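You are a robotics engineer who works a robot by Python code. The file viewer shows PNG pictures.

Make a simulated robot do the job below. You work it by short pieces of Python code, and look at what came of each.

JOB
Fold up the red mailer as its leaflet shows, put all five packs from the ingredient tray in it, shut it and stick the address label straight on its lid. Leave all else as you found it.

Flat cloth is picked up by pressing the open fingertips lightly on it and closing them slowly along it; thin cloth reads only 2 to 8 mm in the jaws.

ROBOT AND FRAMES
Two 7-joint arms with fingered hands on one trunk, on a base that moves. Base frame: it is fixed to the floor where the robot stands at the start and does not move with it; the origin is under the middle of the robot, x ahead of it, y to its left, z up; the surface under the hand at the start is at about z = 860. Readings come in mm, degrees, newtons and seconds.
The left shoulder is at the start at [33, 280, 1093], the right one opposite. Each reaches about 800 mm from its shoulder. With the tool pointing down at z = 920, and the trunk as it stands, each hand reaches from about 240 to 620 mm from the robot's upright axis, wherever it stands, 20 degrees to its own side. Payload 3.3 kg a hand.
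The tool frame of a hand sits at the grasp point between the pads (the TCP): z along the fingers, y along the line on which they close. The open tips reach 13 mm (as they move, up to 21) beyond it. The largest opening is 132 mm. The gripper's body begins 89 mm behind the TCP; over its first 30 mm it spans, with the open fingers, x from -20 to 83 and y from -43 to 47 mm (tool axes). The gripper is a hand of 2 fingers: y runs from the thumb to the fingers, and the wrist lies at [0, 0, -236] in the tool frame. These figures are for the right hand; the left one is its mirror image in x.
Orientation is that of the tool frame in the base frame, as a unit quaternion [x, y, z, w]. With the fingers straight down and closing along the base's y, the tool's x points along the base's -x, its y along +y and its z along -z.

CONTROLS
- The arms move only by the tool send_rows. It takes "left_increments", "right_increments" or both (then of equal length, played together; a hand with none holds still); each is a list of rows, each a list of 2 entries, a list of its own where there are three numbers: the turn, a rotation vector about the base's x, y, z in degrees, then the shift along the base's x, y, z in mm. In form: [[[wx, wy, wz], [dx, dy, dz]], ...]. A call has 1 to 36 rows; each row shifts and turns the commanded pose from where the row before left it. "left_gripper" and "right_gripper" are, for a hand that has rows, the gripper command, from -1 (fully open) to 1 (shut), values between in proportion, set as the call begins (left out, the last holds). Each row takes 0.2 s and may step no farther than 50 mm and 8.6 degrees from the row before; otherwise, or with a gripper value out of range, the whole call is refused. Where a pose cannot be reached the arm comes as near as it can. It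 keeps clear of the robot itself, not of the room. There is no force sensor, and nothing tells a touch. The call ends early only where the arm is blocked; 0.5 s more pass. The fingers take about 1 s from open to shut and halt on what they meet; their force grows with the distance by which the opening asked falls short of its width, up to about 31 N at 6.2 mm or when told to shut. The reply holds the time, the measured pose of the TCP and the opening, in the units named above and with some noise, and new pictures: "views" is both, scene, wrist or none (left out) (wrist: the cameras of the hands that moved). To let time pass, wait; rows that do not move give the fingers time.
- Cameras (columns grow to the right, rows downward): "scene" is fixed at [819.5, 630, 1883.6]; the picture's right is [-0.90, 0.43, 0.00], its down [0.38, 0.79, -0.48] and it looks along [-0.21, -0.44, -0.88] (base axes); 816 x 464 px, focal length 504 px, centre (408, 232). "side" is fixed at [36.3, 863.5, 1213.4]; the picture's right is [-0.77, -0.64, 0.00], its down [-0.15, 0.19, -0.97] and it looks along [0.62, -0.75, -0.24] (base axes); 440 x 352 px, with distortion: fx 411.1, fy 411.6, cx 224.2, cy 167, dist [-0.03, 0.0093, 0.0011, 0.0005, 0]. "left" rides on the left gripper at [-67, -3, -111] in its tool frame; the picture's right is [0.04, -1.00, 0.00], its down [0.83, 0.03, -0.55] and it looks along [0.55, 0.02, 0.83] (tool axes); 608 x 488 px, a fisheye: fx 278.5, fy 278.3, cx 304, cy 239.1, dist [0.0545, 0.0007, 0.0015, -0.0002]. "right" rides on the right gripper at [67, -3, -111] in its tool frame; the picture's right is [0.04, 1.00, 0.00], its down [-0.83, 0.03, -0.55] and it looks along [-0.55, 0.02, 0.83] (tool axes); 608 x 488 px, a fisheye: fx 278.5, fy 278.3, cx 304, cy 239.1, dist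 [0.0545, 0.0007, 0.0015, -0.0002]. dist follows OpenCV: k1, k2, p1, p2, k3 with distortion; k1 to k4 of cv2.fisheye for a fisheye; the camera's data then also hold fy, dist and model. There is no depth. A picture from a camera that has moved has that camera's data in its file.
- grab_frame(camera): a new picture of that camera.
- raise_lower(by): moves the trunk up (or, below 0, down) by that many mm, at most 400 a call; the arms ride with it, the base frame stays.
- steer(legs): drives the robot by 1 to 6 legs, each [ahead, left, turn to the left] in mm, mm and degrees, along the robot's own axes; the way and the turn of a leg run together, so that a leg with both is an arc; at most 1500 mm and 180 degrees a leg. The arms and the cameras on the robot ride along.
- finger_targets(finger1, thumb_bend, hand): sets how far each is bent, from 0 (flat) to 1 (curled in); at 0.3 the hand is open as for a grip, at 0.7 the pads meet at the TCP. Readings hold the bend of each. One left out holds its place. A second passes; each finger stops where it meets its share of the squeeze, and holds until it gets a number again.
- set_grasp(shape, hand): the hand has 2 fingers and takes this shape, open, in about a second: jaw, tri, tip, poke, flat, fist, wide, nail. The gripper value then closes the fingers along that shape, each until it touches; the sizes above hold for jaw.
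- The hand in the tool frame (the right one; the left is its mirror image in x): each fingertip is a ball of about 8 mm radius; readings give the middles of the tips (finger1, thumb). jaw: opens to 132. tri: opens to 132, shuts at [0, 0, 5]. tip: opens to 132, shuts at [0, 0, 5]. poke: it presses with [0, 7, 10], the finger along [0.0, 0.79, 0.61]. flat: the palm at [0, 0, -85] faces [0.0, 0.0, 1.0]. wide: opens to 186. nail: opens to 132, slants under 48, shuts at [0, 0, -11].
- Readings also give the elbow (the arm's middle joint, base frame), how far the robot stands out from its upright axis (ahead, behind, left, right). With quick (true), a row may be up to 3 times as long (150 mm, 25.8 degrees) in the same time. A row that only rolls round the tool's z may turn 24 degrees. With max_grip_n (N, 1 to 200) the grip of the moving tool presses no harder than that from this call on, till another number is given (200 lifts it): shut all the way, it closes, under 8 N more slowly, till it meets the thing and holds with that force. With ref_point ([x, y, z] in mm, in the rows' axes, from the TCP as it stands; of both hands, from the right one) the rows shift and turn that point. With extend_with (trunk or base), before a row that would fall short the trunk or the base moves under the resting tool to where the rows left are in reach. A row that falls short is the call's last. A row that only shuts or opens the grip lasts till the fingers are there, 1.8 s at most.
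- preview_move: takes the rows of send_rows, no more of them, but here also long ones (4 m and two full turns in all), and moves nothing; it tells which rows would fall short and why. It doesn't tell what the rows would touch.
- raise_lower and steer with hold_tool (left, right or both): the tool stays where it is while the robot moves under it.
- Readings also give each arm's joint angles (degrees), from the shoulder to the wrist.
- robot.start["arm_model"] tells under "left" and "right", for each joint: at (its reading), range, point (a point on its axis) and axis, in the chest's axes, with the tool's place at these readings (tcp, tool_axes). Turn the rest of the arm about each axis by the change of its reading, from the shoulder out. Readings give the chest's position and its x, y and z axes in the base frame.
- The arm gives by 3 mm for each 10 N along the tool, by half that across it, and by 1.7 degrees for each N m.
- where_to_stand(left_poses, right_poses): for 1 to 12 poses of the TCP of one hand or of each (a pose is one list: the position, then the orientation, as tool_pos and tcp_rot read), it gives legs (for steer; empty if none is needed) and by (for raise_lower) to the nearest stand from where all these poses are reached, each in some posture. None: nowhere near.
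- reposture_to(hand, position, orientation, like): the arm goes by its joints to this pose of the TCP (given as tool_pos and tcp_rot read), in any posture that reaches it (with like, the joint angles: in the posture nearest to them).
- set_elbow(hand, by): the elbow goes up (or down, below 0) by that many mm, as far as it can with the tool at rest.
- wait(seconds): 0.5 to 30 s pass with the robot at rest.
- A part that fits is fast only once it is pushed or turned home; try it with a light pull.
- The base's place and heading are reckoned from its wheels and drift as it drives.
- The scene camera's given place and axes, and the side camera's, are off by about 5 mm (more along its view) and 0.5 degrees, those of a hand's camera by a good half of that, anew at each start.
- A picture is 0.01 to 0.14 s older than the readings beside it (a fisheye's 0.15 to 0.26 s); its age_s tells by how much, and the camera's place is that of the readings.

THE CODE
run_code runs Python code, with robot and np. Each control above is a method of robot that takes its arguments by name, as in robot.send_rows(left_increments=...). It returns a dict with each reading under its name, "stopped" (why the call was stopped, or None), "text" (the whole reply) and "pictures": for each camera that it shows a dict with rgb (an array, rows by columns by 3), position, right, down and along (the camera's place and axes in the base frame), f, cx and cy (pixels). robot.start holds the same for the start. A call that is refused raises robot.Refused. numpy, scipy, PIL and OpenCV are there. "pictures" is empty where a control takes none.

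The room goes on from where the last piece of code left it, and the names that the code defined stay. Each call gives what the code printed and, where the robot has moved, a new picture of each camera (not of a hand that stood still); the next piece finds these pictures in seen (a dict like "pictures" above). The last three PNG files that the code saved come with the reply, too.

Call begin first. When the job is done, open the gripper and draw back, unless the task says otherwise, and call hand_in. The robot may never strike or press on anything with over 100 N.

Request:
begin()

```text
The code runs in /workdir/runs/start0.
t: 0.0
left_tool_pos: [387.3, 271.0, 1064.8]
left_tcp_rot: [0.0, 1.0, 0.0, -0.001]
left_width: 131.8
left_shape: jaw
left_bend: [0.3, 0.3]
left_fingertips: [[0.1, 73.5, 4.9], [0.2, -75.7, 5.1]]
left_joint angles: [155.1, 19.6, -131.5, 87.5, -83.8, 56.1, -131.1]
left_elbow: [183.3, 360.4, 1331.6]
right_tool_pos: [395.5, -106.4, 1073.1]
right_tcp_rot: [-0.001, 1.0, -0.001, -0.002]
right_width: 131.9
right_shape: jaw
right_bend: [0.3, 0.3]
right_fingertips: [[-1.1, 74.3, 5.3], [0.2, -74.4, 5.0]]
right_joint angles: [150.3, -6.8, -125.6, 66.7, -84.0, 66.8, 57.6]
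right_elbow: [204.6, -222.8, 1322.5]
trunk travel left (down, up): [-375.0, 386.0]
robot x, y, heading: [0.7, -2.8, 0.2]
stands out: [479.0, 280.0, 434.0, 337.0]
chest position: [17.8, 1.1, 1092.7]
chest axes: [[0.9977, -0.0001, -0.0671], [0.0, 1.0, -0.0009], [0.0671, 0.0009, 0.9977]]
at 0 s; pictures: scene, right, left, side
```

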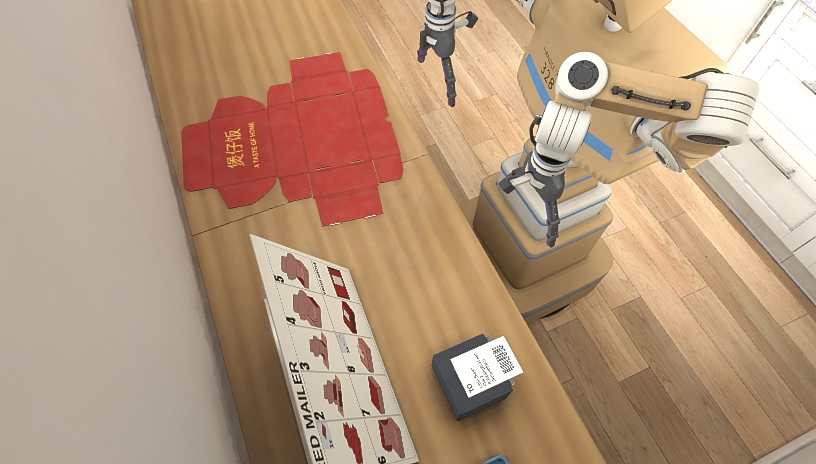

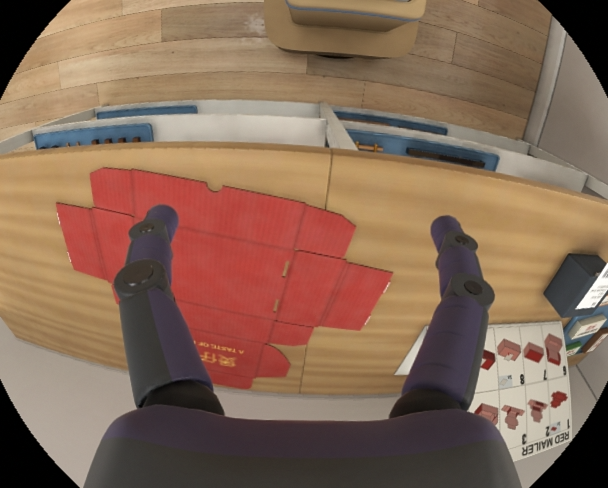

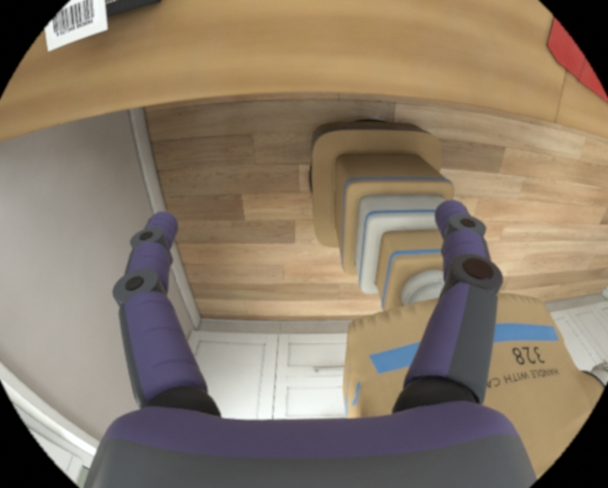

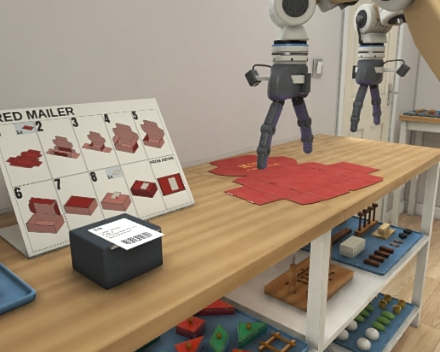

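```python
import time, json, cv2
from PIL import Image
s=robot.start
print(s.keys())
for k,v in s['pictures'].items():
    print(k,{a:(b if a!='rgb' else b.shape) for a,b in v.items()})
print(s['arm_model'])
def up(rgb,box=None,sc=2,name='a.png'):
    im=Image.fromarray(rgb)
    if box: im=im.crop(box)
    im=im.resize((int(im.width*sc),int(im.height*sc)),Image.LANCZOS); im.save(name)
up(s['pictures']['scene']['rgb'],(160,30,440,250),4,'a.png')
up(s['pictures']['side']['rgb'],(0,90,220,270),5,'b.png')
print([m for m in dir(robot) if not m.startswith('_')])
```

```text
dict_keys(['stopped', 'text', 't', 'left_tool_pos', 'left_tcp_rot', 'left_width', 'left_shape', 'left_bend', 'left_fingertips', 'left_joint angles', 'left_elbow', 'right_tool_pos', 'right_tcp_rot', 'right_width', 'right_shape', 'right_bend', 'right_fingertips', 'right_joint angles', 'right_elbow', 'trunk travel left (down, up)', 'robot x, y, heading', 'stands out', 'chest position', 'chest axes', 'pictures', 'arm_model'])
scene {'position': array([ 819.5,  630. , 1883.6]), 'right': array([-0.9009,  0.4339,  0.    ]), 'down': array([ 0.38  ,  0.7889, -0.483 ]), 'along': array([-0.2096, -0.4351, -0.8756]), 'f': 503.6, 'cx': 408.0, 'cy': 232.0, 'age_s': 0.022, 'rgb': (464, 816, 3)}
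right {'position': array([ 329.2, -109.4, 1185.6]), 'right': array([-4.060e-02,  9.992e-01, -9.000e-04]), 'down': array([0.8326, 0.0344, 0.5529]), 'along': array([ 0.5524,  0.0217, -0.8333]), 'f': 278.5, 'cx': 304.0, 'cy': 239.1, 'fy': 278.3, 'dist': array([ 0.0545,  0.0007,  0.0015, -0.0002]), 'model': 'fisheye', 'age_s': 0.177, 'rgb': (488, 608, 3)}
left {'position': array([ 455.6,  271. , 1175.5]), 'right': array([-0.0403, -0.9992,  0.0012]), 'down': array([-0.8321,  0.0342,  0.5536]), 'along': array([-0.5532,  0.0213, -0.8328]), 'f': 278.5, 'cx': 304.0, 'cy': 239.1, 'fy': 278.3, 'dist': array([ 0.0545,  0.0007,  0.0015, -0.0002]), 'model': 'fisheye', 'age_s': 0.209, 'rgb': (488, 608, 3)}
side {'position': array([  36.3,  863.5, 1213.4]), 'right': array([-0.7687, -0.6396,  0.    ]), 'down': array([-0.1549,  0.1862, -0.9702]), 'along': array([ 0.6205, -0.7459, -0.2422]), 'f': 411.1, 'cx': 224.2, 'cy': 167.0, 'fy': 411.6, 'dist': array([-0.03  ,  0.0093,  0.0011,  0.0005,  0.    ]), 'model': 'radial', 'age_s': 0.043, 'rgb': (352, 440, 3)}
{'left': {'at': [155.11, 19.61, -131.51, 87.47, -83.77, 56.08, -131.08], 'range': [[-66.0, 170.0], [-23.0, 147.0], [-147.0, 147.0], [2.0, 144.0], [-84.0, 84.0], [-115.0, 115.0], [-172.0, 172.0]], 'point': [[15.9, 213.2, 0.9], [15.9, 279.3, 1.0], [50.3, 308.5, 75.8], [150.5, 356.8, 248.9], [304.0, 230.6, 271.0], [350.9, 269.2, 234.8], [354.8, 269.3, 179.9]], 'axis': [[0.0001, -1.0, -0.0009], [-0.9086, -0.0004, 0.4176], [-0.3933, -0.335, -0.8562], [0.5875, 0.6247, -0.5143], [-0.3617, -0.3658, -0.8575], [-0.6558, 0.7536, -0.0448], [-0.0695, -0.0012, 0.9976]], 'slides': [False, False, False, False, False, False, False], 'tcp': [367.4, 269.5, -1.0], 'tool_axes': [[-0.9976, -0.0003, -0.0695], [-0.0003, 1.0, 0.0012], [0.0695, 0.0012, -0.9976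]]}, 'right': {'at': [150.26, -6.85, -125.62, 66.66, -83.98, 66.82, 57.62], 'range': [[-66.0, 170.0], [-23.0, 147.0], [-147.0, 147.0], [2.0, 144.0], [-84.0, 84.0], [-115.0, 115.0], [-172.0, 172.0]], 'point': [[15.9, -215.1, 0.6], [15.9, -281.2, 0.5], [58.7, -270.8, 76.0], [171.4, -223.8, 241.6], [300.8, -73.7, 268.7], [357.6, -108.5, 244.7], [361.4, -108.5, 189.8]], 'axis': [[0.0001, -1.0, -0.0009], [0.8701, 0.0005, -0.4928], [0.4893, 0.1185, 0.864], [-0.7416, 0.5778, 0.3407], [0.2674, -0.2112, 0.9402], [0.5341, 0.8446, 0.0378], [0.0699, 0.0005, -0.9976]], 'slides': [False, False, False, False, False, False, False], 'tcp': [374.1, -108.4, 8.9], 'tool_axes': [[-0.9976, 0.0, -0.0699], [0.0, 1.0, 0.0005], [0.0699, 0.0005, -0.9976]]}}
['Refused', 'start']
at 0 s; pictures: a.png, b.png
```

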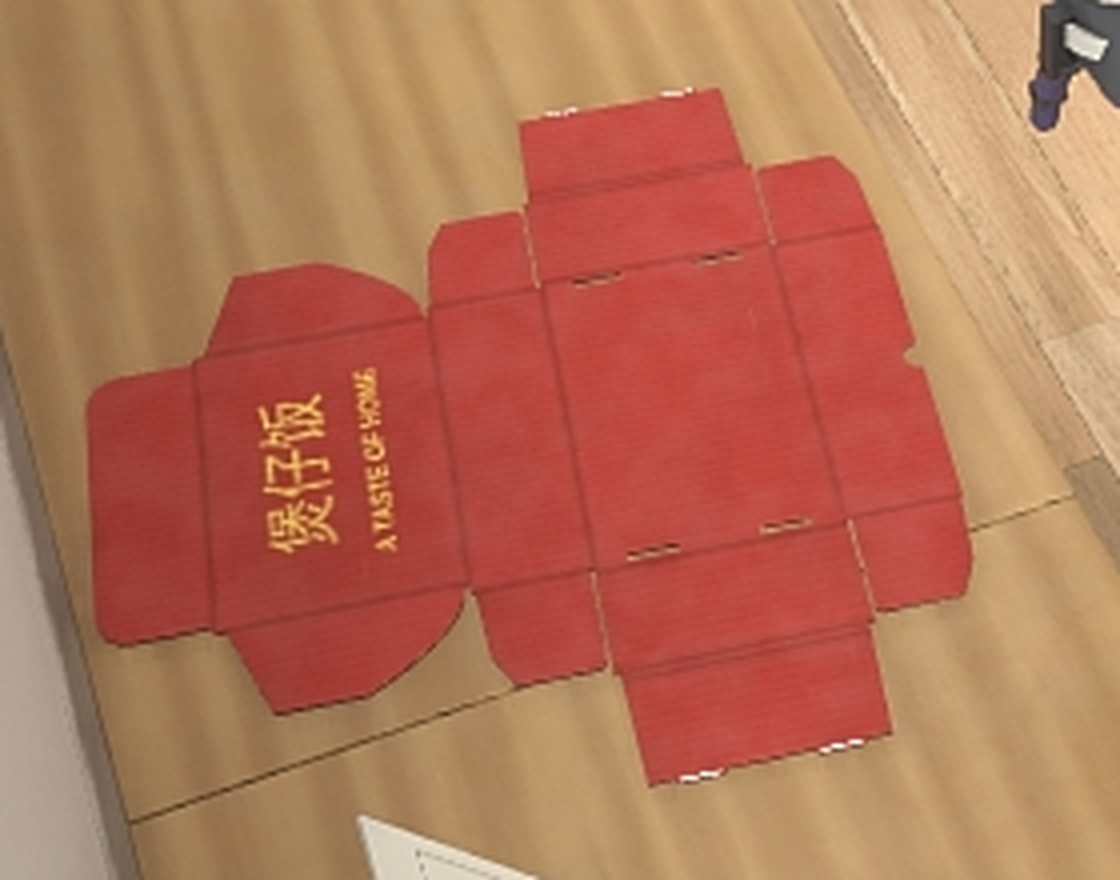

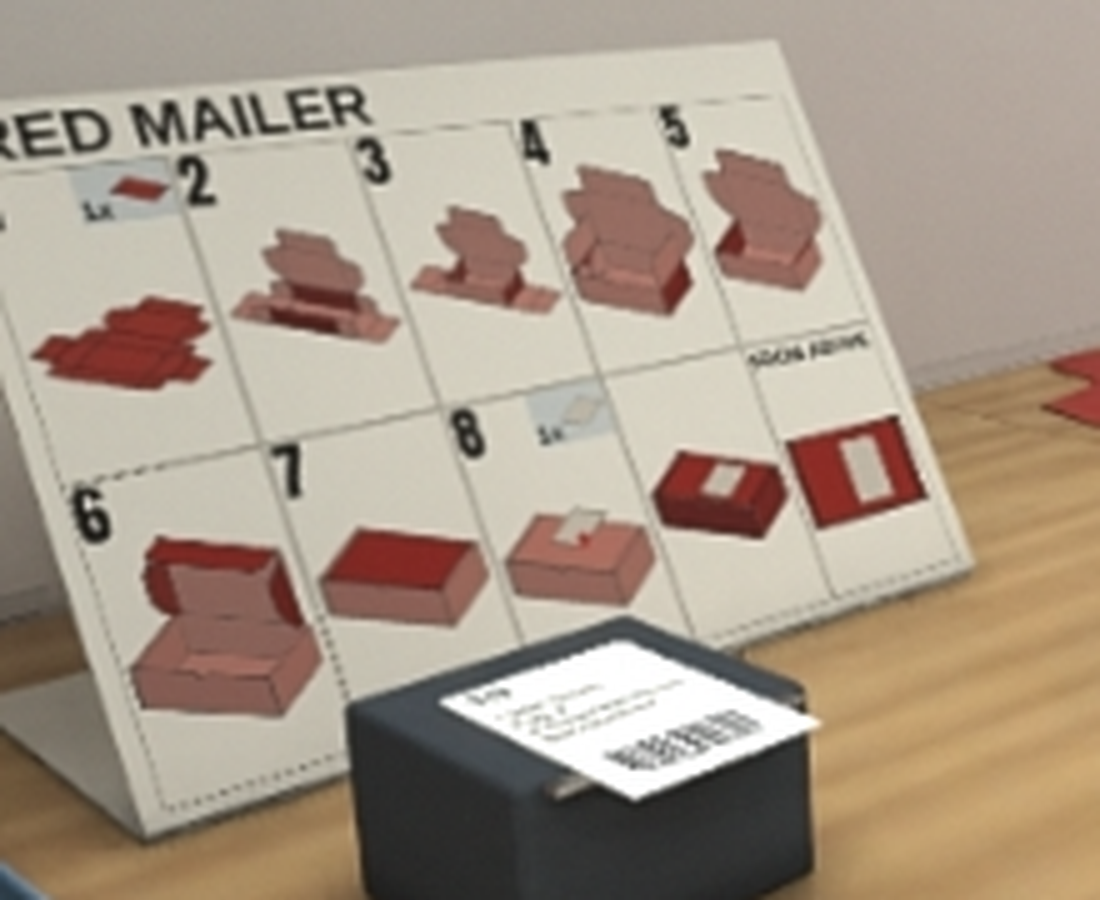

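```python
helpers = r'''
import numpy as np, cv2, time
from PIL import Image, ImageDraw
from scipy.spatial.transform import Rotation as Rot, Slerp
np.set_printoptions(precision=1,suppress=True,linewidth=160)
def A(*a): return np.array(a,float)
def unit(v): v=np.array(v,float); return v/np.linalg.norm(v)
def camR(c):
    R=np.array([c['right'],c['down'],c['along']],float)
    u,_,vt=np.linalg.svd(R); return u@vt
def proj(c,P):
    P=np.atleast_2d(np.array(P,float)); q=(P-c['position'])@camR(c).T
    fx=c['f']; fy=c.get('fy',fx); m=c.get('model')
    if m=='fisheye':
        r=np.hypot(q[:,0],q[:,1])+1e-12; th=np.arctan2(r,q[:,2]); k=c['dist']
        td=th*(1+k[0]*th**2+k[1]*th**4+k[2]*th**6+k[3]*th**8)
        x=q[:,0]/r*td; y=q[:,1]/r*td
    else:
        x=q[:,0]/q[:,2]; y=q[:,1]/q[:,2]
        if m=='radial':
            k=c['dist']; r2=x*x+y*y; d=1+k[0]*r2+k[1]*r2*r2+k[4]*r2**3
            x,y=x*d+2*k[2]*x*y+k[3]*(r2+2*x*x), y*d+k[2]*(r2+2*y*y)+2*k[3]*x*y
    return np.stack([c['cx']+fx*x,c['cy']+fy*y],1)
def ray(c,uv):
    uv=np.atleast_2d(np.array(uv,float)); fx=c['f']; fy=c.get('fy',fx); m=c.get('model')
    x=(uv[:,0]-c['cx'])/fx; y=(uv[:,1]-c['cy'])/fy
    if m=='fisheye':
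        td=np.hypot(x,y)+1e-12; th=td.copy(); k=c['dist']
        for _ in range(20): th=td/(1+k[0]*th**2+k[1]*th**4+k[2]*th**6+k[3]*th**8)
        d=np.stack([x/td*np.sin(th),y/td*np.sin(th),np.cos(th)],1)
    else:
        if m=='radial':
            k=c['dist']; x0,y0=x.copy(),y.copy()
            for _ in range(10):
                r2=x*x+y*y; dd=1+k[0]*r2+k[1]*r2*r2+k[4]*r2**3
                x,y=(x0-(2*k[2]*x*y+k[3]*(r2+2*x*x)))/dd,(y0-(k[2]*(r2+2*y*y)+2*k[3]*x*y))/dd
        d=np.stack([x,y,np.ones_like(x)],1); d/=np.linalg.norm(d,axis=1)[:,None]
    return d@camR(c)
def onz(c,uv,z):
    d=ray(c,uv); t=(z-c['position'][2])/d[:,2]; return c['position']+d*t[:,None]
def onplane(c,uv,p0,n):
    d=ray(c,uv); n=np.array(n,float); t=((np.array(p0)-c['position'])@n)/(d@n); return c['position']+d*t[:,None]
def tri(obs):
    M=np.zeros((3,3)); b=np.zeros(3); L=[]
    for c,uv in obs:
        d=ray(c,uv)[0]; Pm=np.eye(3)-np.outer(d,d); M+=Pm; b+=Pm@c['position']; L.append((Pm,c['position']))
    X=np.linalg.solve(M,b); return X,[round(float(np.linalg.norm(Pm@(X-p))),1) for Pm,p in L]
def up(rgb,box=None,sc=2,name='a.png'):
    if isinstance(rgb,dict): rgb=rgb['rgb']
    im=Image.fromarray(rgb)
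    if box: im=im.crop(box)
    im=im.resize((int(im.width*sc),int(im.height*sc)),Image.LANCZOS)
    if name: im.save(name)
    return im
def planeview(c,o,ex,ey,w,h,sc):
    u,v=np.meshgrid(np.arange(int(w*sc))/sc,np.arange(int(h*sc))/sc)
    P=np.array(o,float)+u.reshape(-1,1)*np.array(ex,float)+v.reshape(-1,1)*np.array(ey,float)
    uv=proj(c,P).astype(np.float32)-0.5
    return cv2.remap(c['rgb'],uv[:,0].reshape(u.shape),uv[:,1].reshape(u.shape),cv2.INTER_CUBIC)
def ortho(c,x0,x1,y0,y1,z,sc=2,name=None,grid=50):
    # up = +x, left = +y
    im=planeview(c,[x1,y1,z],[0,-1,0],[-1,0,0],y1-y0,x1-x0,sc).copy()
    if grid:
        for x in np.arange(np.ceil(x0/grid)*grid,x1,grid):
            r=int((x1-x)*sc); cv2.putText(im,'%d'%x,(2,r-2),0,0.4,(0,0,255),1)
            for y in np.arange(np.ceil(y0/grid)*grid,y1,grid):
                cv2.drawMarker(im,(int((y1-y)*sc),r),(0,255,255),cv2.MARKER_CROSS,7,1)
        for y in np.arange(np.ceil(y0/grid)*grid,y1,grid):
            cv2.putText(im,'%d'%y,(int((y1-y)*sc)+2,12),0,0.4,(0,0,255),1)
    if name: Image.fromarray(im).save(name)
    return im
def pin(c,target,fov=50,size=900,upv=(0,0,1),name=None,asp=1.0):
    # virtual pinhole view toward target; returns camera dict
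    a=unit(np.array(target,float)-c['position']); r=unit(np.cross(a,upv)); d=np.cross(a,r)
    W=int(size*asp); f=size/2/np.tan(np.radians(fov/2))
    v={'position':c['position'],'right':r,'down':d,'along':a,'f':f,'cx':W/2,'cy':size/2}
    u,w=np.meshgrid(np.arange(W)+.5,np.arange(size)+.5)
    uv=proj(c,c['position']+100*ray(v,np.stack([u.ravel(),w.ravel()],1))).astype(np.float32)-0.5
    v['rgb']=cv2.remap(c['rgb'],uv[:,0].reshape(u.shape),uv[:,1].reshape(u.shape),cv2.INTER_CUBIC)
    if name: Image.fromarray(v['rgb']).save(name)
    return v
'''
open('helpers.py','w').write(helpers); exec(helpers)
P0=robot.start['pictures']
ortho(P0['scene'],350,1100,-500,800,860,0.9,'a.png',100)
ortho(P0['right'],350,1100,-500,300,860,1.3,'b.png',100)
print(tri([(P0['scene'],(250,234)),(P0['side'],(778/5,90+40/5))]))
print(tri([(P0['scene'],(349,268)),(P0['side'],(972/5,90+570/5))]))
print(tri([(P0['scene'],(522,371)),(P0['side'],(637/5,90+800/5))]))
print(tri([(P0['scene'],(503,336)),(P0['side'],(820/5,90+722/5))]))
```

```text
(array([ 882.1,  136.2, 1125.9]), [3.3, 3.3])
(array([732.5, 148.4, 866.9]), [1.9, 1.9])
(array([526.8, 514.1, 934.6]), [4.4, 4.4])
(array([524.2, 441.1, 936.7]), [4.8, 4.8])
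at 0 s; pictures: a.png, b.png
```

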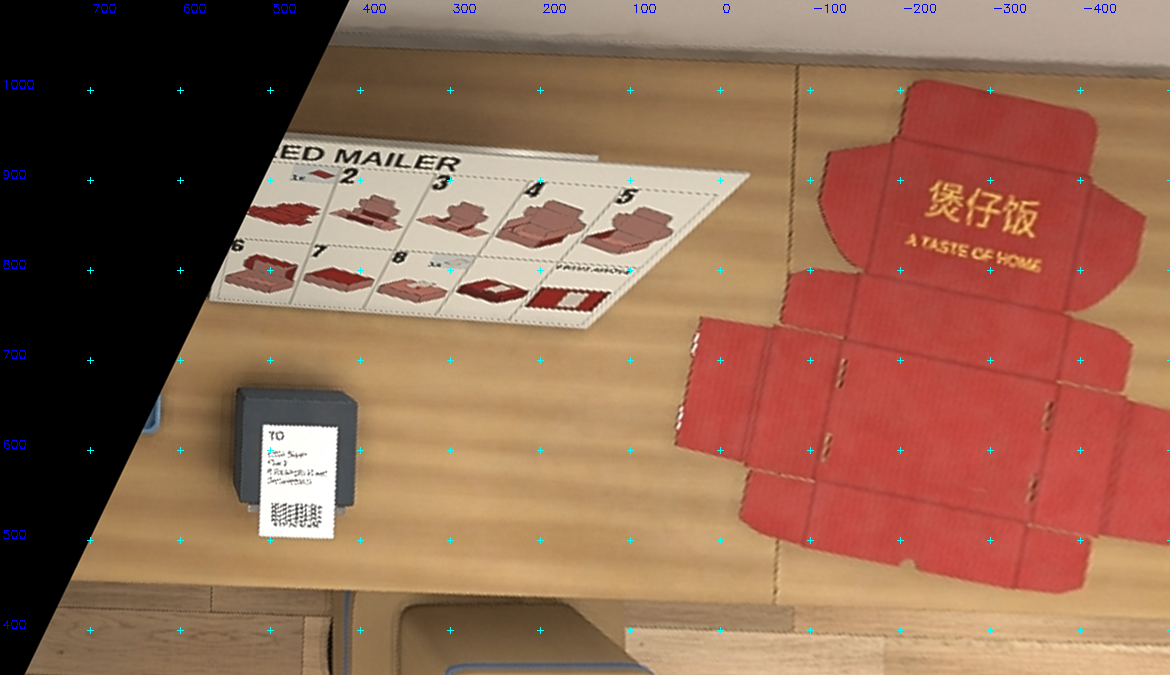

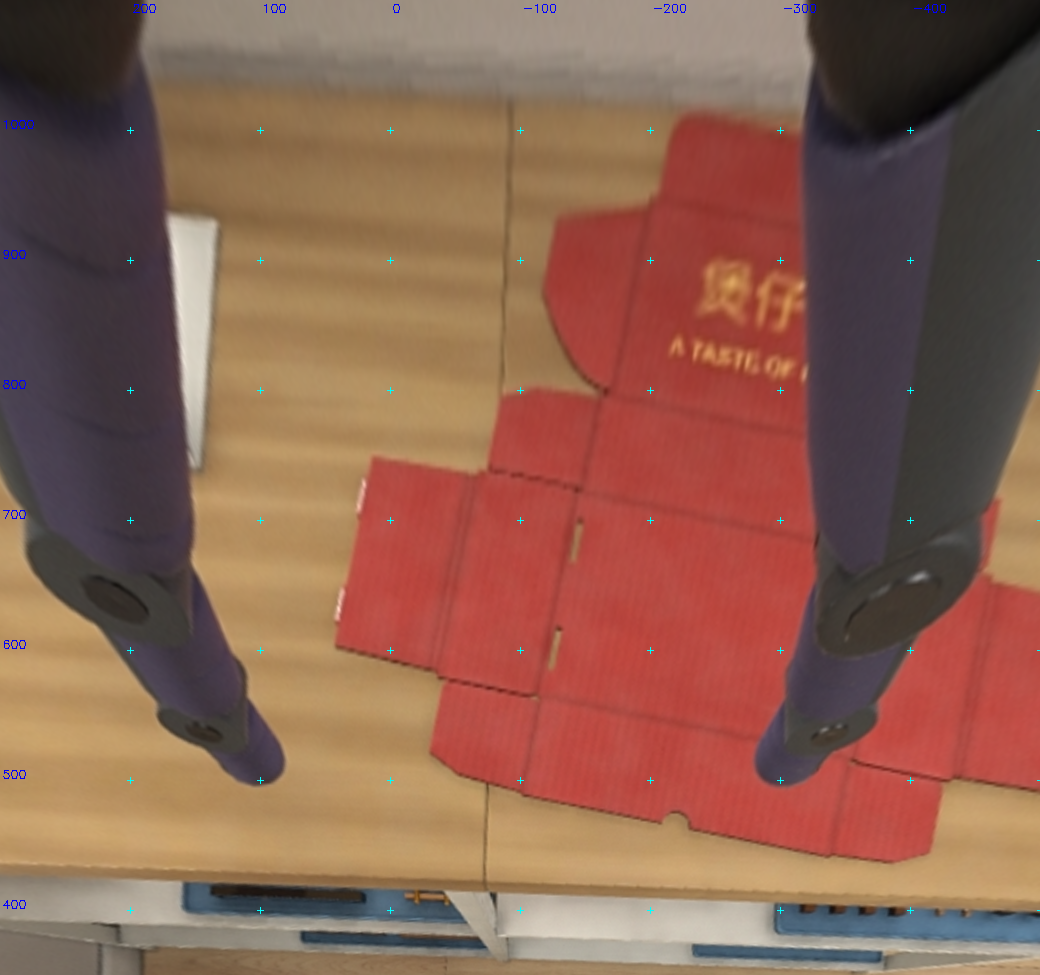

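```python
h2 = r'''
ST=dict(robot.start) if 'ST' not in globals() else ST
def upd(r):
    for k,v in r.items():
        if k!='pictures': ST[k]=v
    return r
def pos(h): return np.array(ST[h+'_tool_pos'],float)
def rot(h): return Rot.from_quat(ST[h+'_tcp_rot'])
def frame(z,y):
    z=unit(z); y=np.array(y,float); y=unit(y-z*(y@z)); return Rot.from_matrix(np.stack([np.cross(y,z),y,z],1))
def show(hs=('left','right')):
    for h in hs:
        M=rot(h).as_matrix()
        print(h,pos(h),'z',np.round(M[:,2],2).tolist(),'y',np.round(M[:,1],2).tolist(),'w',ST[h+'_width'],'J',np.round(ST[h+'_joint angles']).astype(int).tolist(),'el',np.round(ST[h+'_elbow']).tolist())
def seg(p0,R0,p1,R1,n):
    dp=(np.array(p1,float)-p0)/n; w=np.degrees((R1*R0.inv()).as_rotvec())/n
    return [[w.tolist(),dp.tolist()] for _ in range(n)]
def nrows(p0,R0,p1,R1,step,ang):
    return max(1,int(np.ceil(max(np.linalg.norm(np.array(p1,float)-p0)/step,np.degrees((R1*R0.inv()).magnitude())/ang))))
CMD={h:(pos(h),rot(h)) for h in('left','right')} if 'CMD' not in globals() else CMD
def sync(hs=('left','right')):
    for h in hs: CMD[h]=(pos(h),rot(h))
def mkrows(L,R,step,ang):
    W={'left':L,'right':R}; W={h:(w if isinstance(w,list) else [w]) for h,w in W.items() if w is not None}
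    N=max(len(w) for w in W.values()); cur={h:CMD[h] for h in W}; rows={h:[] for h in W}
    for i in range(N):
        tg={}
        for h,w in W.items():
            t=w[i] if i<len(w) and w[i] is not None else cur[h]
            tg[h]=(np.array(t[0],float) if t[0] is not None else cur[h][0], t[1] if t[1] is not None else cur[h][1])
        n=max(nrows(*cur[h],*tg[h],step,ang) for h in W)
        for h in W: rows[h]+=seg(*cur[h],*tg[h],n); cur[h]=tg[h]
    return rows,cur
def prev(L=None,R=None,step=40,ang=8):
    rows,cur=mkrows(L,R,step,ang)
    if len(list(rows.values())[0])>36: rows,cur=mkrows(L,R,1e4,120)
    r=robot.preview_move(**{h+'_increments':v for h,v in rows.items()}); return r['text']
def go(L=None,R=None,step=30,ang=7,lg=None,rg=None,views=None,quiet=False,**kw):
    rows,cur=mkrows(L,R,step,ang); n=len(list(rows.values())[0]); r=None
    for i in range(0,n,36):
        a={h+'_increments':v[i:i+36] for h,v in rows.items()}
        if lg is not None: a['left_gripper']=lg
        if rg is not None: a['right_gripper']=rg
        if views and i+36>=n: a['views']=views
        r=upd(robot.send_rows(**a,**kw))
        if r['stopped']:
            print('STOPPED:',r['stopped']); sync(rows.keys()); show(rows.keys()); return r
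    for h in rows:
        CMD[h]=cur[h]; e=pos(h)-cur[h][0]; ea=np.degrees((rot(h)*cur[h][1].inv()).magnitude())
        if not quiet or np.linalg.norm(e)>4: print(h,'err',e,'ang %.1f'%ea)
    if not quiet: show(rows.keys())
    return r
def grab(c):
    r=robot.grab_frame(camera=c); return r['pictures'][c]
RD=frame([0,0,-1],[0,1,0])
'''
open('h2.py','w').write(h2); exec(h2)
# right hand: camera to look at leaflet
def cam_pose(h,cpos,look,right):
    s=1 if h=='right' else -1
    Rc=np.array([[0.04,s*1.0,0],[-s*0.83,0.03,-0.55],[-s*0.55,0.02,0.83]]); u,_,vt=np.linalg.svd(Rc); Rc=u@vt
    a=unit(look); r=np.array(right,float); r=unit(r-a*(r@a)); d=np.cross(a,r)
    R=Rot.from_matrix(np.array([r,d,a]).T@Rc)
    return np.array(cpos,float)-R.apply([s*67,-3,-111]),R
n=unit([-0.866,0,0.5])
for c in [(810,260,995),(810,400,995)]:
    p,R=cam_pose('right',np.array(c)+n*200,-n,[0,1,0]); print(p,R.as_matrix()[:,2])
    print(prev(R=(p,R)))
    p,R=cam_pose('left',np.array(c)+n*200,-n,[0,1,0]); print(p,R.as_matrix()[:,2])
    print(prev(L=(p,R)))
```

```text
[ 746.3  260.4 1025.5] [ 0.4 -0.  -0.9]
right hand would fall short: row 3, 4, 5, 6, 7, 8, 9, 10, 11, 12, 13 (row 3: the arm would meet the robot's body; short by 39.0 mm and 2.0 degrees; no clear posture reaches the last pose from here; it does with the base 318.0 mm ahead and 318.0 to the left; with extend_with the robot looks for a place from which the rows are in reach)
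right fingertips at the last pose, as now bent (base frame): [[749.0, 333.0, 1024.0], [744.0, 185.0, 1021.0]]
[ 746.3  259.6 1025.5] [ 0.4  0.  -0.9]
left hand would fall short: row 5, 6, 7, 8, 9, 10, 11, 12, 13, 14, 15, 16, 17, 18, 19, 20, 21, 22, 23 (row 5: joint 3, 7 at its end (1 is at the shoulder); short by 9.0 mm and 4.0 degrees; no clear posture reaches the last pose from here; it does with the base 100.0 mm ahead and 0.0 to the left and the trunk moved by 150.0; it does with the tool turned by [1.0, -30.0, 0.0] degrees about the base axes; with extend_with the robot looks for a place from which the rows are in reach)
left fingertips at the last pose, as now bent (base frame): [[750.0, 185.0, 1024.0], [745.0, 334.0, 1021.0]]
[ 746.3  400.4 1025.5] [ 0.4 -0.  -0.9]
right hand would fall short: row 3, 4, 5, 6, 7, 8, 9, 10, 11, 12, 13, 14, 15, 16 (row 3: the arm would meet the robot's body; short by 39.0 mm and 2.0 degrees; no clear posture reaches the last pose from here; it does with the base 424.0 mm ahead and 424.0 to the left and the trunk moved by 150.0; with extend_with the robot looks for a place from which the rows are in reach)
right fingertips at the last pose, as now bent (base frame): [[749.0, 473.0, 1024.0], [744.0, 326.0, 1022.0]]
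[ 746.3  399.6 1025.5] [ 0.4  0.  -0.9]
left hand would fall short: row 5, 6, 7, 8, 9, 10, 11, 12, 13, 14, 15, 16, 17, 18, 19, 20, 21, 22, 23 (row 5: joint 3, 7 at its end (1 is at the shoulder); short by 17.0 mm and 8.0 degrees; no clear posture reaches the last pose from here; it does with the base 200.0 mm ahead and 0.0 to the left; with extend_with the robot looks for a place from which the rows are in reach)
left fingertips at the last pose, as now bent (base frame): [[750.0, 325.0, 1024.0], [745.0, 474.0, 1021.0]]
at 0 s; pictures: scene, side
```

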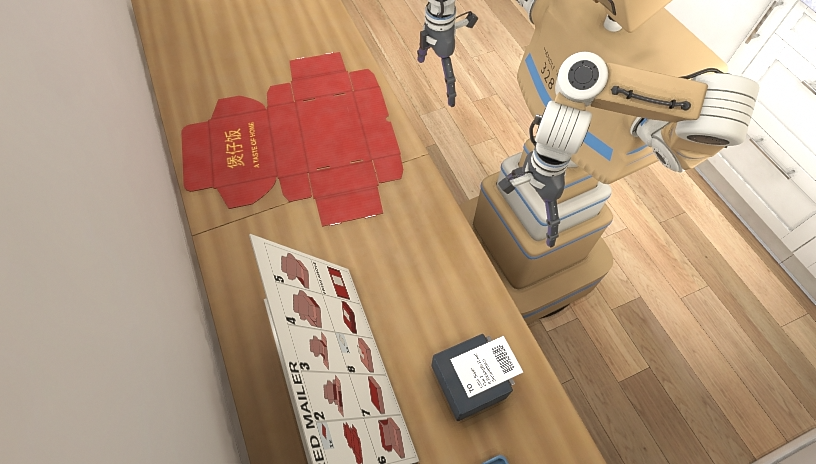

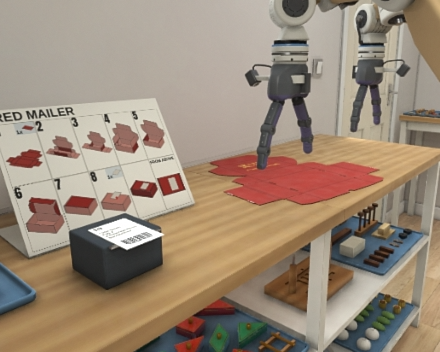

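```python
h3 = r'''
from scipy.optimize import least_squares
AM=robot.start['arm_model']
def chest():
    C=np.array(ST['chest axes'],float).T; u,_,vt=np.linalg.svd(C); return np.array(ST['chest position'],float),u@vt
def _rm(a,t):
    K=np.array([[0,-a[2],a[1]],[a[2],0,-a[0]],[-a[1],a[0],0]]); return np.eye(3)+np.sin(t)*K+(1-np.cos(t))*K@K
_AM={h:(np.array(m['at']),np.array(m['point']),np.array([unit(a) for a in m['axis']]),np.array(m['tcp']),Rot.from_matrix(np.array(m['tool_axes']).T).as_matrix(),np.array(m['range'])) for h,m in AM.items()}
def fk(h,q,ch=None,full=False):
    at,pt,ax,tcp,TA,_=_AM[h]; cp,C=ch if ch is not None else chest()
    R=C.copy(); t=cp.copy(); pts=[]; axs=[]
    for i in range(7):
        pts.append(R@pt[i]+t); axs.append(R@ax[i])
        Ri=_rm(ax[i],np.radians(q[i]-at[i])); t=t+R@(pt[i]-Ri@pt[i]); R=R@Ri
    if full: return R@tcp+t,R@TA,np.array(pts),np.array(axs)
    return R@tcp+t,R@TA
def ik(h,p,R,q0,ch=None,it=60,margin=3):
    rg=_AM[h][5]; lo,hi=rg[:,0]+margin,rg[:,1]-margin; q=np.clip(np.array(q0,float),lo,hi); Rm=R.as_matrix()
    for _ in range(it):
        P,M,pts,axs=fk(h,q,ch,True)
        e=np.r_[p-P,200*Rot.from_matrix(Rm@M.T).as_rotvec()]
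        if np.linalg.norm(e)<0.3: break
        J=np.vstack([np.cross(axs,P-pts).T,200*axs.T])
        n=np.linalg.norm(e); e2=e*min(1,80/n); free=np.ones(7)
        for _2 in range(3):
            Jf=J*free; dq=np.degrees(Jf.T@np.linalg.solve(Jf@Jf.T+100*np.eye(6),e2))
            bad=((q<=lo+1e-6)&(dq<0))|((q>=hi-1e-6)&(dq>0))
            if not bad.any(): break
            free[bad]=0
        q=np.clip(q+dq,lo,hi)
    return q,np.linalg.norm(e),pts[3]
def iks(h,p,R,ch=None,n=25,seed=0):
    rg=_AM[h][5]; rs=np.random.RandomState(seed); out=[]
    for i in range(n):
        q,e,el=ik(h,np.array(p,float),R,rs.uniform(rg[:,0],rg[:,1]),ch)
        if e<1: out.append((float(np.min(np.minimum(q-rg[:,0],rg[:,1]-q))),q,el))
    return sorted(out,key=lambda t:-t[0])
'''
open('h3.py','w').write(h3); exec(h3)
for h in('left','right'): print(fk(h,ST[h+'_joint angles']))
print(onz(P0['left'],[(150,170),(175,270),(200,325)],0))
for c in [(810,260,995),(810,400,995)]:
    p,R=cam_pose('left',np.array(c)+n*200,-n,[0,-1,0]); print(p,R.as_matrix()[:,2])
    print(prev(L=(p,R)))
    for o in iks('left',p,R)[:4]: print(o)
```

```text
(array([ 384.1,  270.5, 1066.7]), array([[-1.,  0.,  0.],
       [ 0.,  1.,  0.],
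       [-0.,  0., -1.]]))
(array([ 391.6, -107.5, 1076.8]), array([[-1., -0.,  0.],
       [-0.,  1., -0.],
       [-0., -0., -1.]]))
[[  100.8  1019.3     0. ]
 [ -512.   1066.7     0. ]
 [-1012.2  1052.      0. ]]
[ 751.7  260.4 1034.9] [ 1.  -0.   0.1]
every row is in reach
left fingertips at the last pose, as now bent (base frame): [[756.0, 334.0, 1033.0], [756.0, 185.0, 1039.0]]
(35.847534281407725, array([ 54.6,  12.8, -27.2,  71.1,  10.6, -27.4, 115.7]), array([272.2, 332.5, 931.1]))
(30.636299491124127, array([ 52.5,   7.6, -17.9,  71.3,   8.1, -26.3, 106.6]), array([269.8, 310.4, 922.1]))
(26.091059908806198, array([ 51.5,   3.1, -10.3,  71.4,   5.8, -25.7,  99.1]), array([268.1, 291. , 917.6]))
(21.70852728246401, array([ 51. ,  -1.3,  -3.2,  71.4,   3.5, -25.3,  92. ]), array([267. , 272.2, 916. ]))
[ 751.7  400.4 1034.9] [ 1.  -0.   0.1]
every row is in reach
left fingertips at the last pose, as now bent (base frame): [[756.0, 474.0, 1033.0], [756.0, 325.0, 1039.0]]
(48.89174421959031, array([ 54.5,  25.9, -14.5,  65.1,  -8.5, -16.9, 123.1]), array([256.6, 401.1, 946.2]))
(48.78084209130452, array([ 54.5,  26. , -14.7,  65.2,  -8.4, -16.9, 123.2]), array([256.5, 401.4, 946.4]))
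(48.23571023676814, array([ 54.3,  25.2, -13.2,  65.1,  -9. , -17. , 121.9]), array([257. , 398.7, 944.8]))
(39.40943658166569, array([ 53.3,  16.4,   3.7,  64.6, -15.3, -19.5, 106.2]), array([264.6, 364.4, 933.4]))
at 0 s; pictures: scene, side
```

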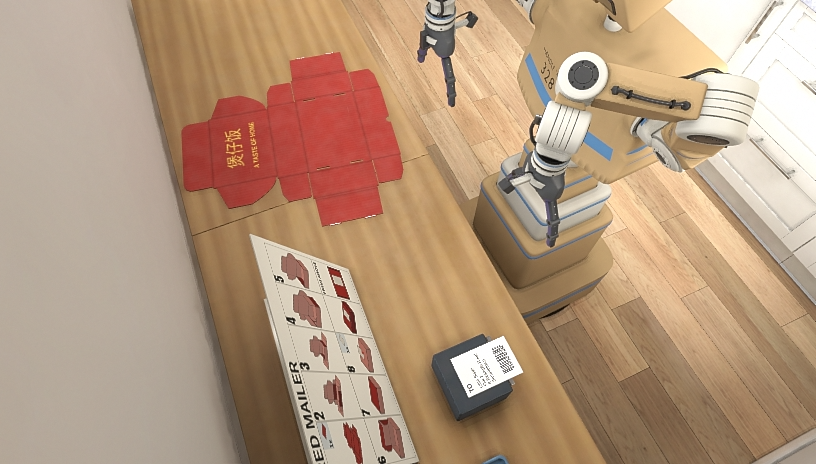

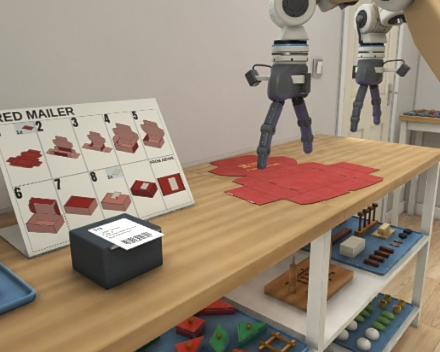

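```python
Rf=frame([1,0,-0.15],[0,1,0])
r=go(L=([720,400,1070],Rf),views='wrist',step=35)
c1=r['pictures']['left']
ez=unit([0.5,0,0.866])
o=A(882.1,136.2,1125.9)+A(0.04,1,0)*440
Image.fromarray(planeview(c1,o,-unit([0.04,1,0]),-ez,450,310,2.6)).save('a.png')
```

```text
left err [ 0.4 -0.5 -0.3] ang 0.3
left [ 720.4  399.5 1069.7] z [0.99, -0.0, -0.15] y [0.0, 1.0, -0.0] w 131.8 J [119, 48, -126, 80, -5, -24, -155] el [232.0, 481.0, 1167.0]
at 3 s; pictures: scene, left, side, a.png
```

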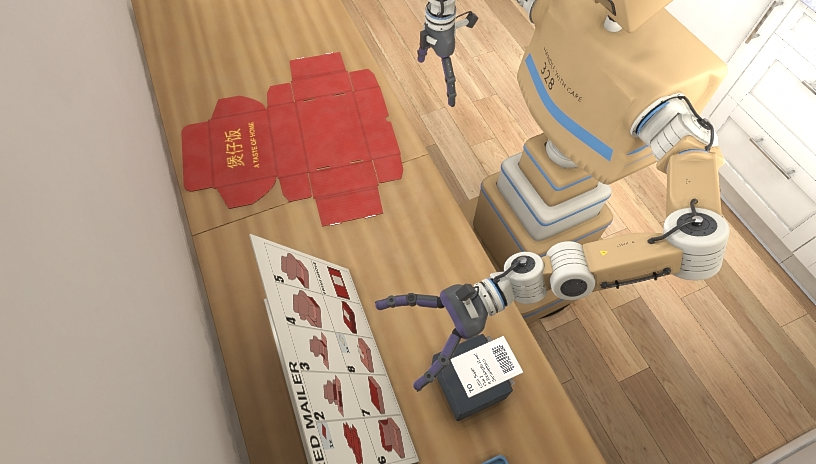

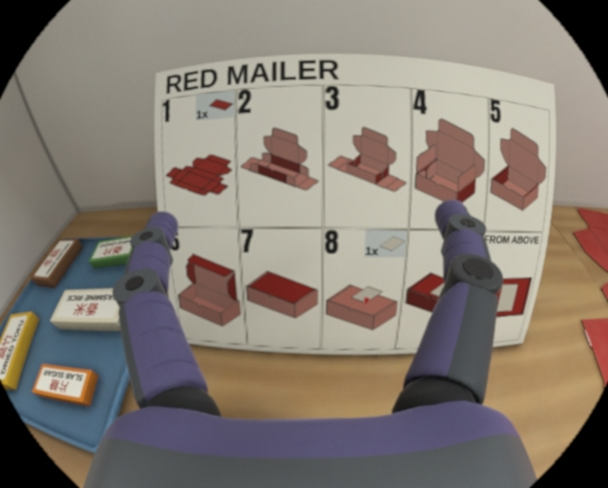

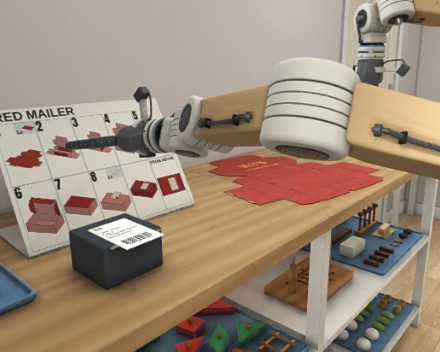

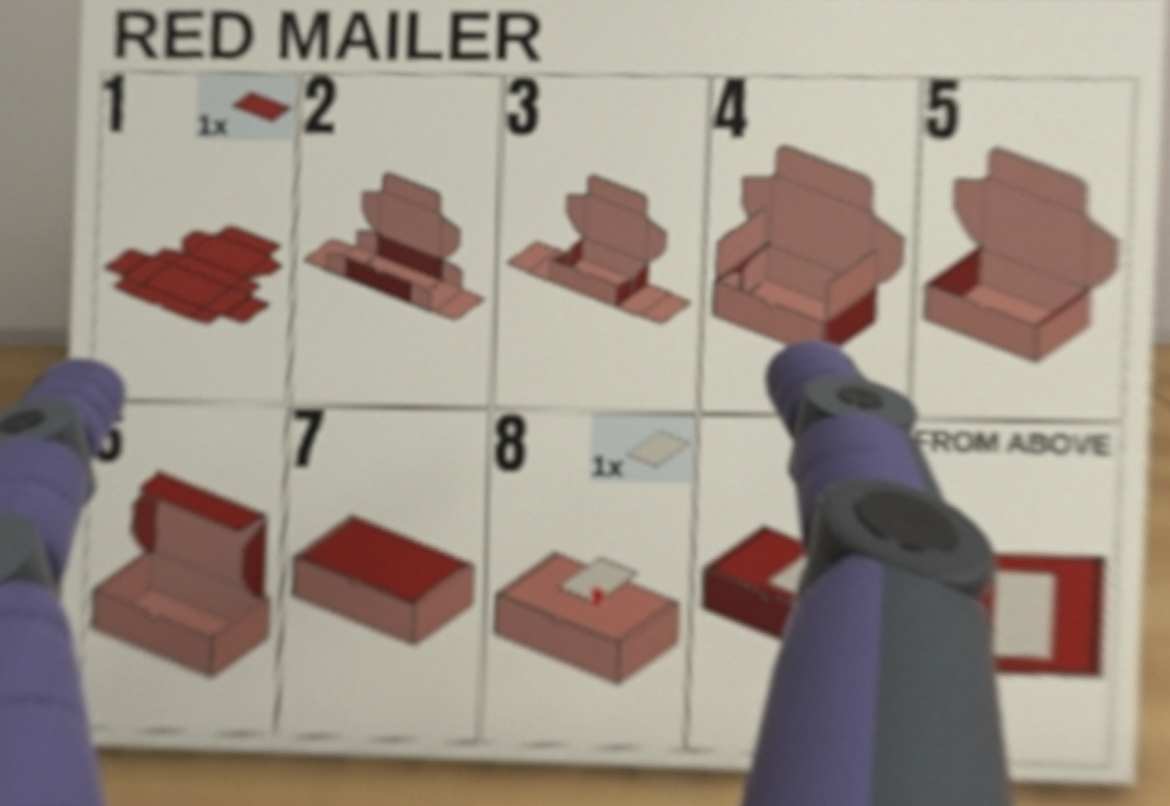

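```python
r=go(L=([700,230,1020],frame([1,0,-0.15],[0,1,0])),views='wrist',step=35)
c2=r['pictures']['left']
pin(c2,[800,250,960],fov=60,size=800,name='a.png',asp=1.3)
go(L=([660,400,1090],Rf),step=35,quiet=True)
print(prev(L=([640,700,1090],frame([0.8,0.3,-0.7],[0,1,0]))))
r=go(L=([640,680,1090],frame([0.8,0.3,-0.5],[0,1,0])),views='wrist',step=35)
c3=r['pictures']['left']
ortho(c3,400,1000,400,1100,880,1.5,'b.png')
```

```text
left err [-1.4 -0.7  1. ] ang 0.3
left [ 698.6  229.3 1021. ] z [0.99, -0.0, -0.15] y [0.0, 1.0, -0.0] w 131.8 J [111, 31, -120, 91, -14, -51, -144] el [288.0, 410.0, 1158.0]
left hand would fall short: row 8 (row 8: joint 3 at its end (1 is at the shoulder); short by 36.0 mm and 4.0 degrees; no clear posture reaches the last pose from here; it does with the base 100.0 mm ahead and 0.0 to the left; it does with the tool turned by [18.0, -20.0, 12.0] degrees about the base axes; with extend_with the robot looks for a place from which the rows are in reach)
left fingertips at the last pose, as now bent (base frame): [[627.0, 773.0, 1101.0], [658.0, 629.0, 1075.0]]
left err [-0.8  0.   0.4] ang 0.4
left [ 639.2  680.  1090.4] z [0.81, 0.3, -0.5] y [-0.26, 0.95, 0.15] w 131.8 J [129, 49, -132, 38, -37, 13, -170] el [210.0, 488.0, 1198.0]
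at 10 s; pictures: scene, left, side, a.png, b.png
```

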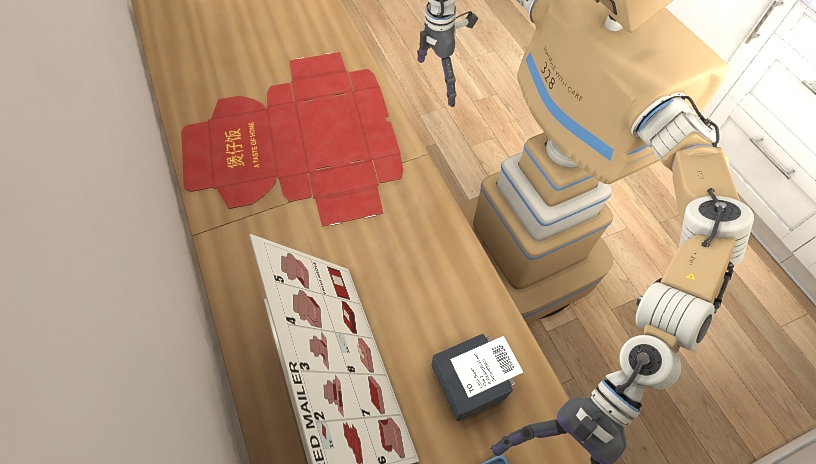

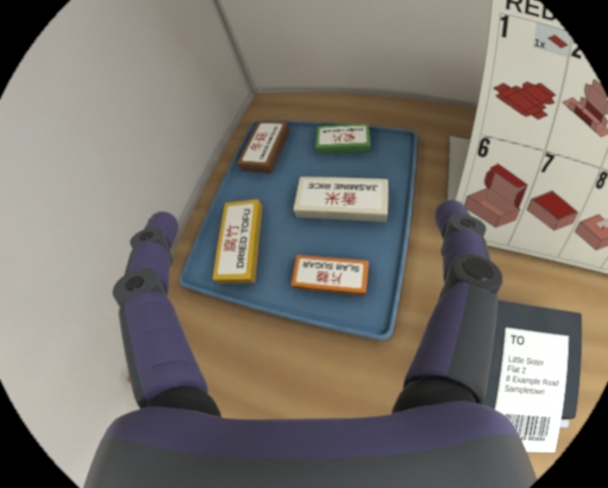

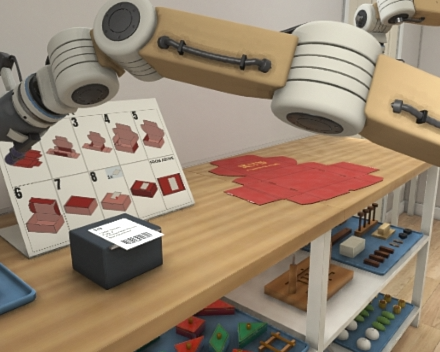

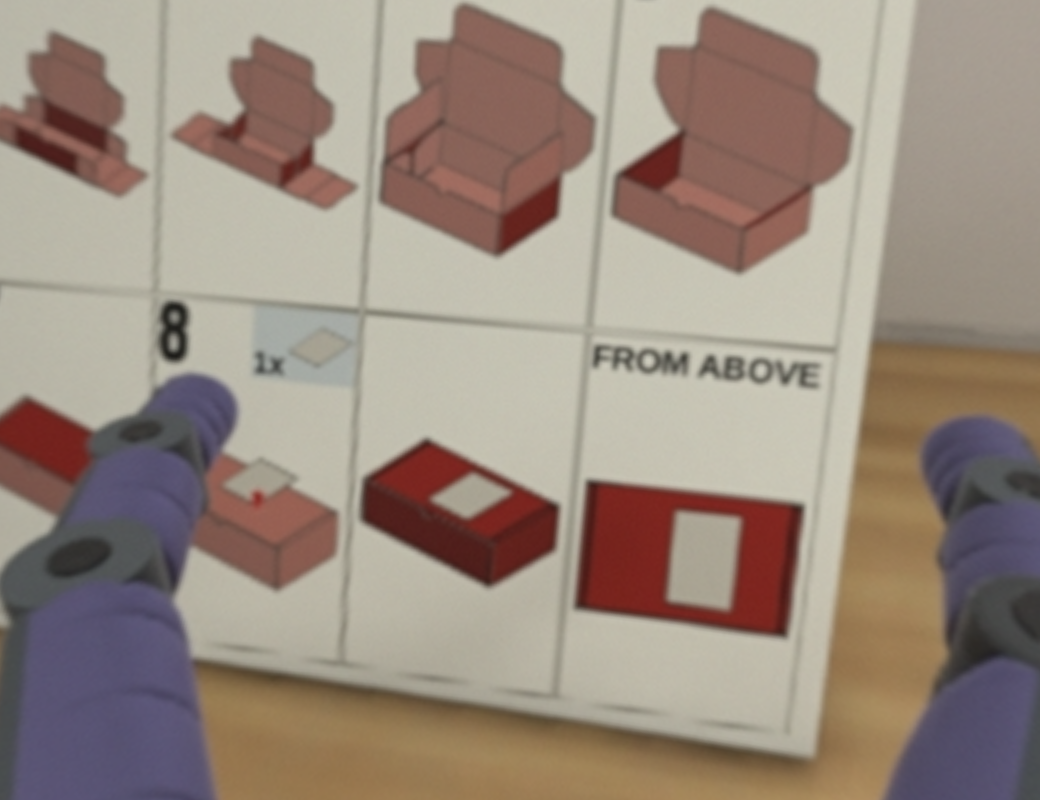

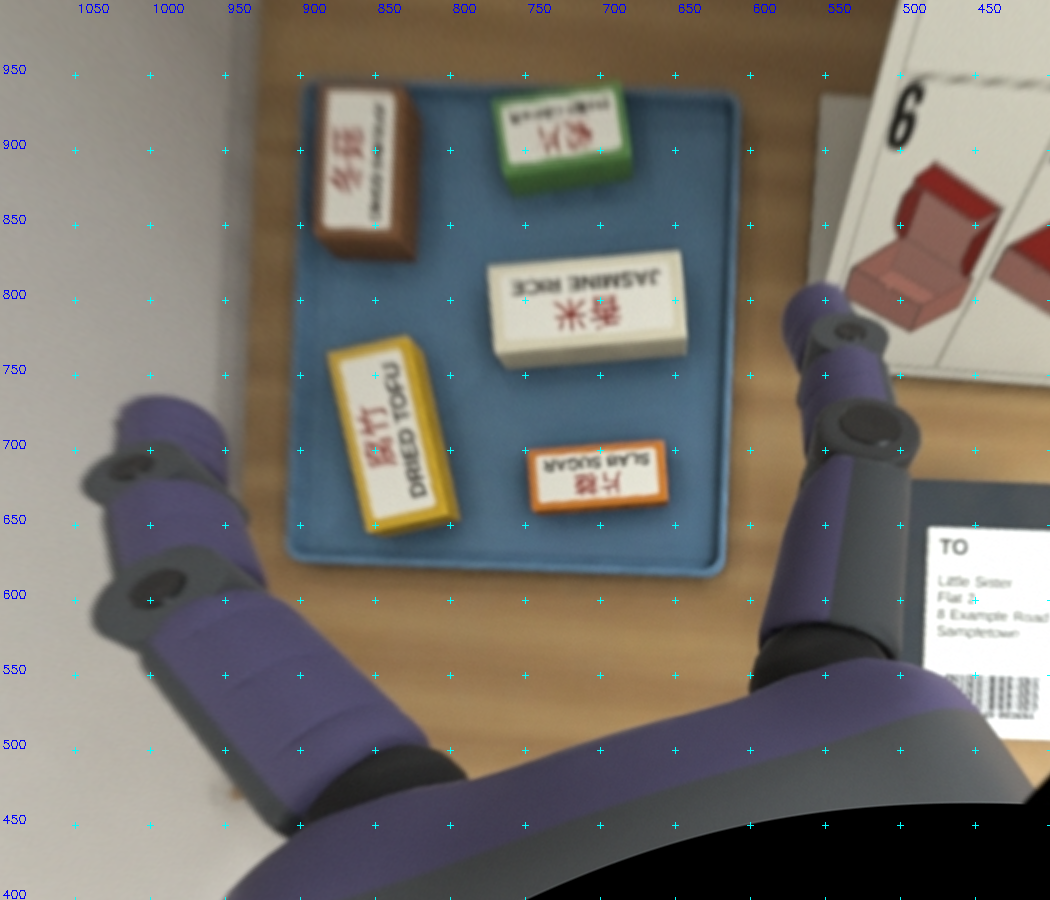

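```python
print(onz(P0['left'],[(330,128),(430,135),(315,245)],200))
print(onz(P0['right'],[(275,52),(410,60)],200))
go(L=([560,350,1120],frame([0.7,0,-0.7],[0,1,0])),step=35)
r=upd(robot.raise_lower(by=150)); print(r['text']); sync()
r=upd(robot.steer(legs=[[40,-200,0]])); print(r['text']); sync()
```

```text
[[ 264.5  187.7  200. ]
 [ 245.5 -182.6  200. ]
 [-224.6  250.3  200. ]]
[[ 261.4 -206.8  200. ]
 [ 248.6  241.5  200. ]]
left err [-2.4 -1.4  2.6] ang 0.2
left [ 557.6  348.6 1122.6] z [0.71, -0.0, -0.71] y [0.0, 1.0, -0.0] w 131.8 J [149, 41, -118, 90, -69, 8, -132] el [176.0, 454.0, 1279.0]
t: 15.4
left_tool_pos: [558.7, 350.8, 1271.0]
left_tcp_rot: [0.0, 0.924, -0.002, 0.382]
left_width: 131.8
left_shape: jaw
left_bend: [0.3, 0.3]
left_fingertips: [[0.1, 73.5, 4.9], [0.2, -75.7, 5.1]]
left_joint angles: [132.9, 42.5, -96.2, 83.2, -81.5, -1.2, -139.3]
left_elbow: [197.9, 455.5, 1397.9]
right_tool_pos: [395.7, -105.4, 1224.3]
right_tcp_rot: [-0.001, 1.0, -0.001, -0.002]
right_width: 131.9
right_shape: jaw
right_bend: [0.3, 0.3]
right_fingertips: [[-1.1, 74.3, 5.3], [0.2, -74.4, 5.0]]
right_joint angles: [147.1, -10.3, -131.6, 61.6, -83.9, 71.3, 53.0]
right_elbow: [193.4, -209.4, 1467.3]
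trunk travel left (down, up): [-525.0, 236.0]
robot x, y, heading: [0.7, -2.8, 0.2]
stands out: [575.0, 280.0, 526.0, 339.0]
chest position: [7.7, 2.9, 1240.7]
chest axes: [[0.9998, 0.0, -0.0188], [0.0, 1.0, -0.0016], [0.0188, 0.0016, 0.9998]]
t: 17.6
left_tool_pos: [598.7, 151.1, 1271.9]
left_tcp_rot: [-0.001, 0.924, -0.001, 0.382]
left_width: 131.8
left_shape: jaw
left_bend: [0.3, 0.3]
left_fingertips: [[0.1, 73.5, 4.9], [0.2, -75.7, 5.1]]
left_joint angles: [132.9, 42.4, -96.2, 83.0, -81.4, -1.2, -139.4]
left_elbow: [239.2, 255.2, 1396.0]
right_tool_pos: [435.7, -305.7, 1225.4]
right_tcp_rot: [-0.002, 1.0, -0.001, -0.002]
right_width: 131.9
right_shape: jaw
right_bend: [0.3, 0.3]
right_fingertips: [[-1.1, 74.3, 5.3], [0.2, -74.4, 5.0]]
right_joint angles: [147.2, -10.4, -131.6, 61.6, -83.9, 71.4, 53.0]
right_elbow: [233.3, -406.2, 1466.2]
trunk travel left (down, up): [-522.0, 238.0]
robot x, y, heading: [35.7, -198.9, 0.3]
stands out: [576.0, 296.0, 525.0, 339.0]
chest position: [47.9, -197.0, 1241.5]
chest axes: [[0.9998, 0.0014, -0.0187], [-0.0014, 1.0, -0.0015], [0.0187, 0.0015, 0.9998]]
at 18 s; pictures: scene, right, left, side
```

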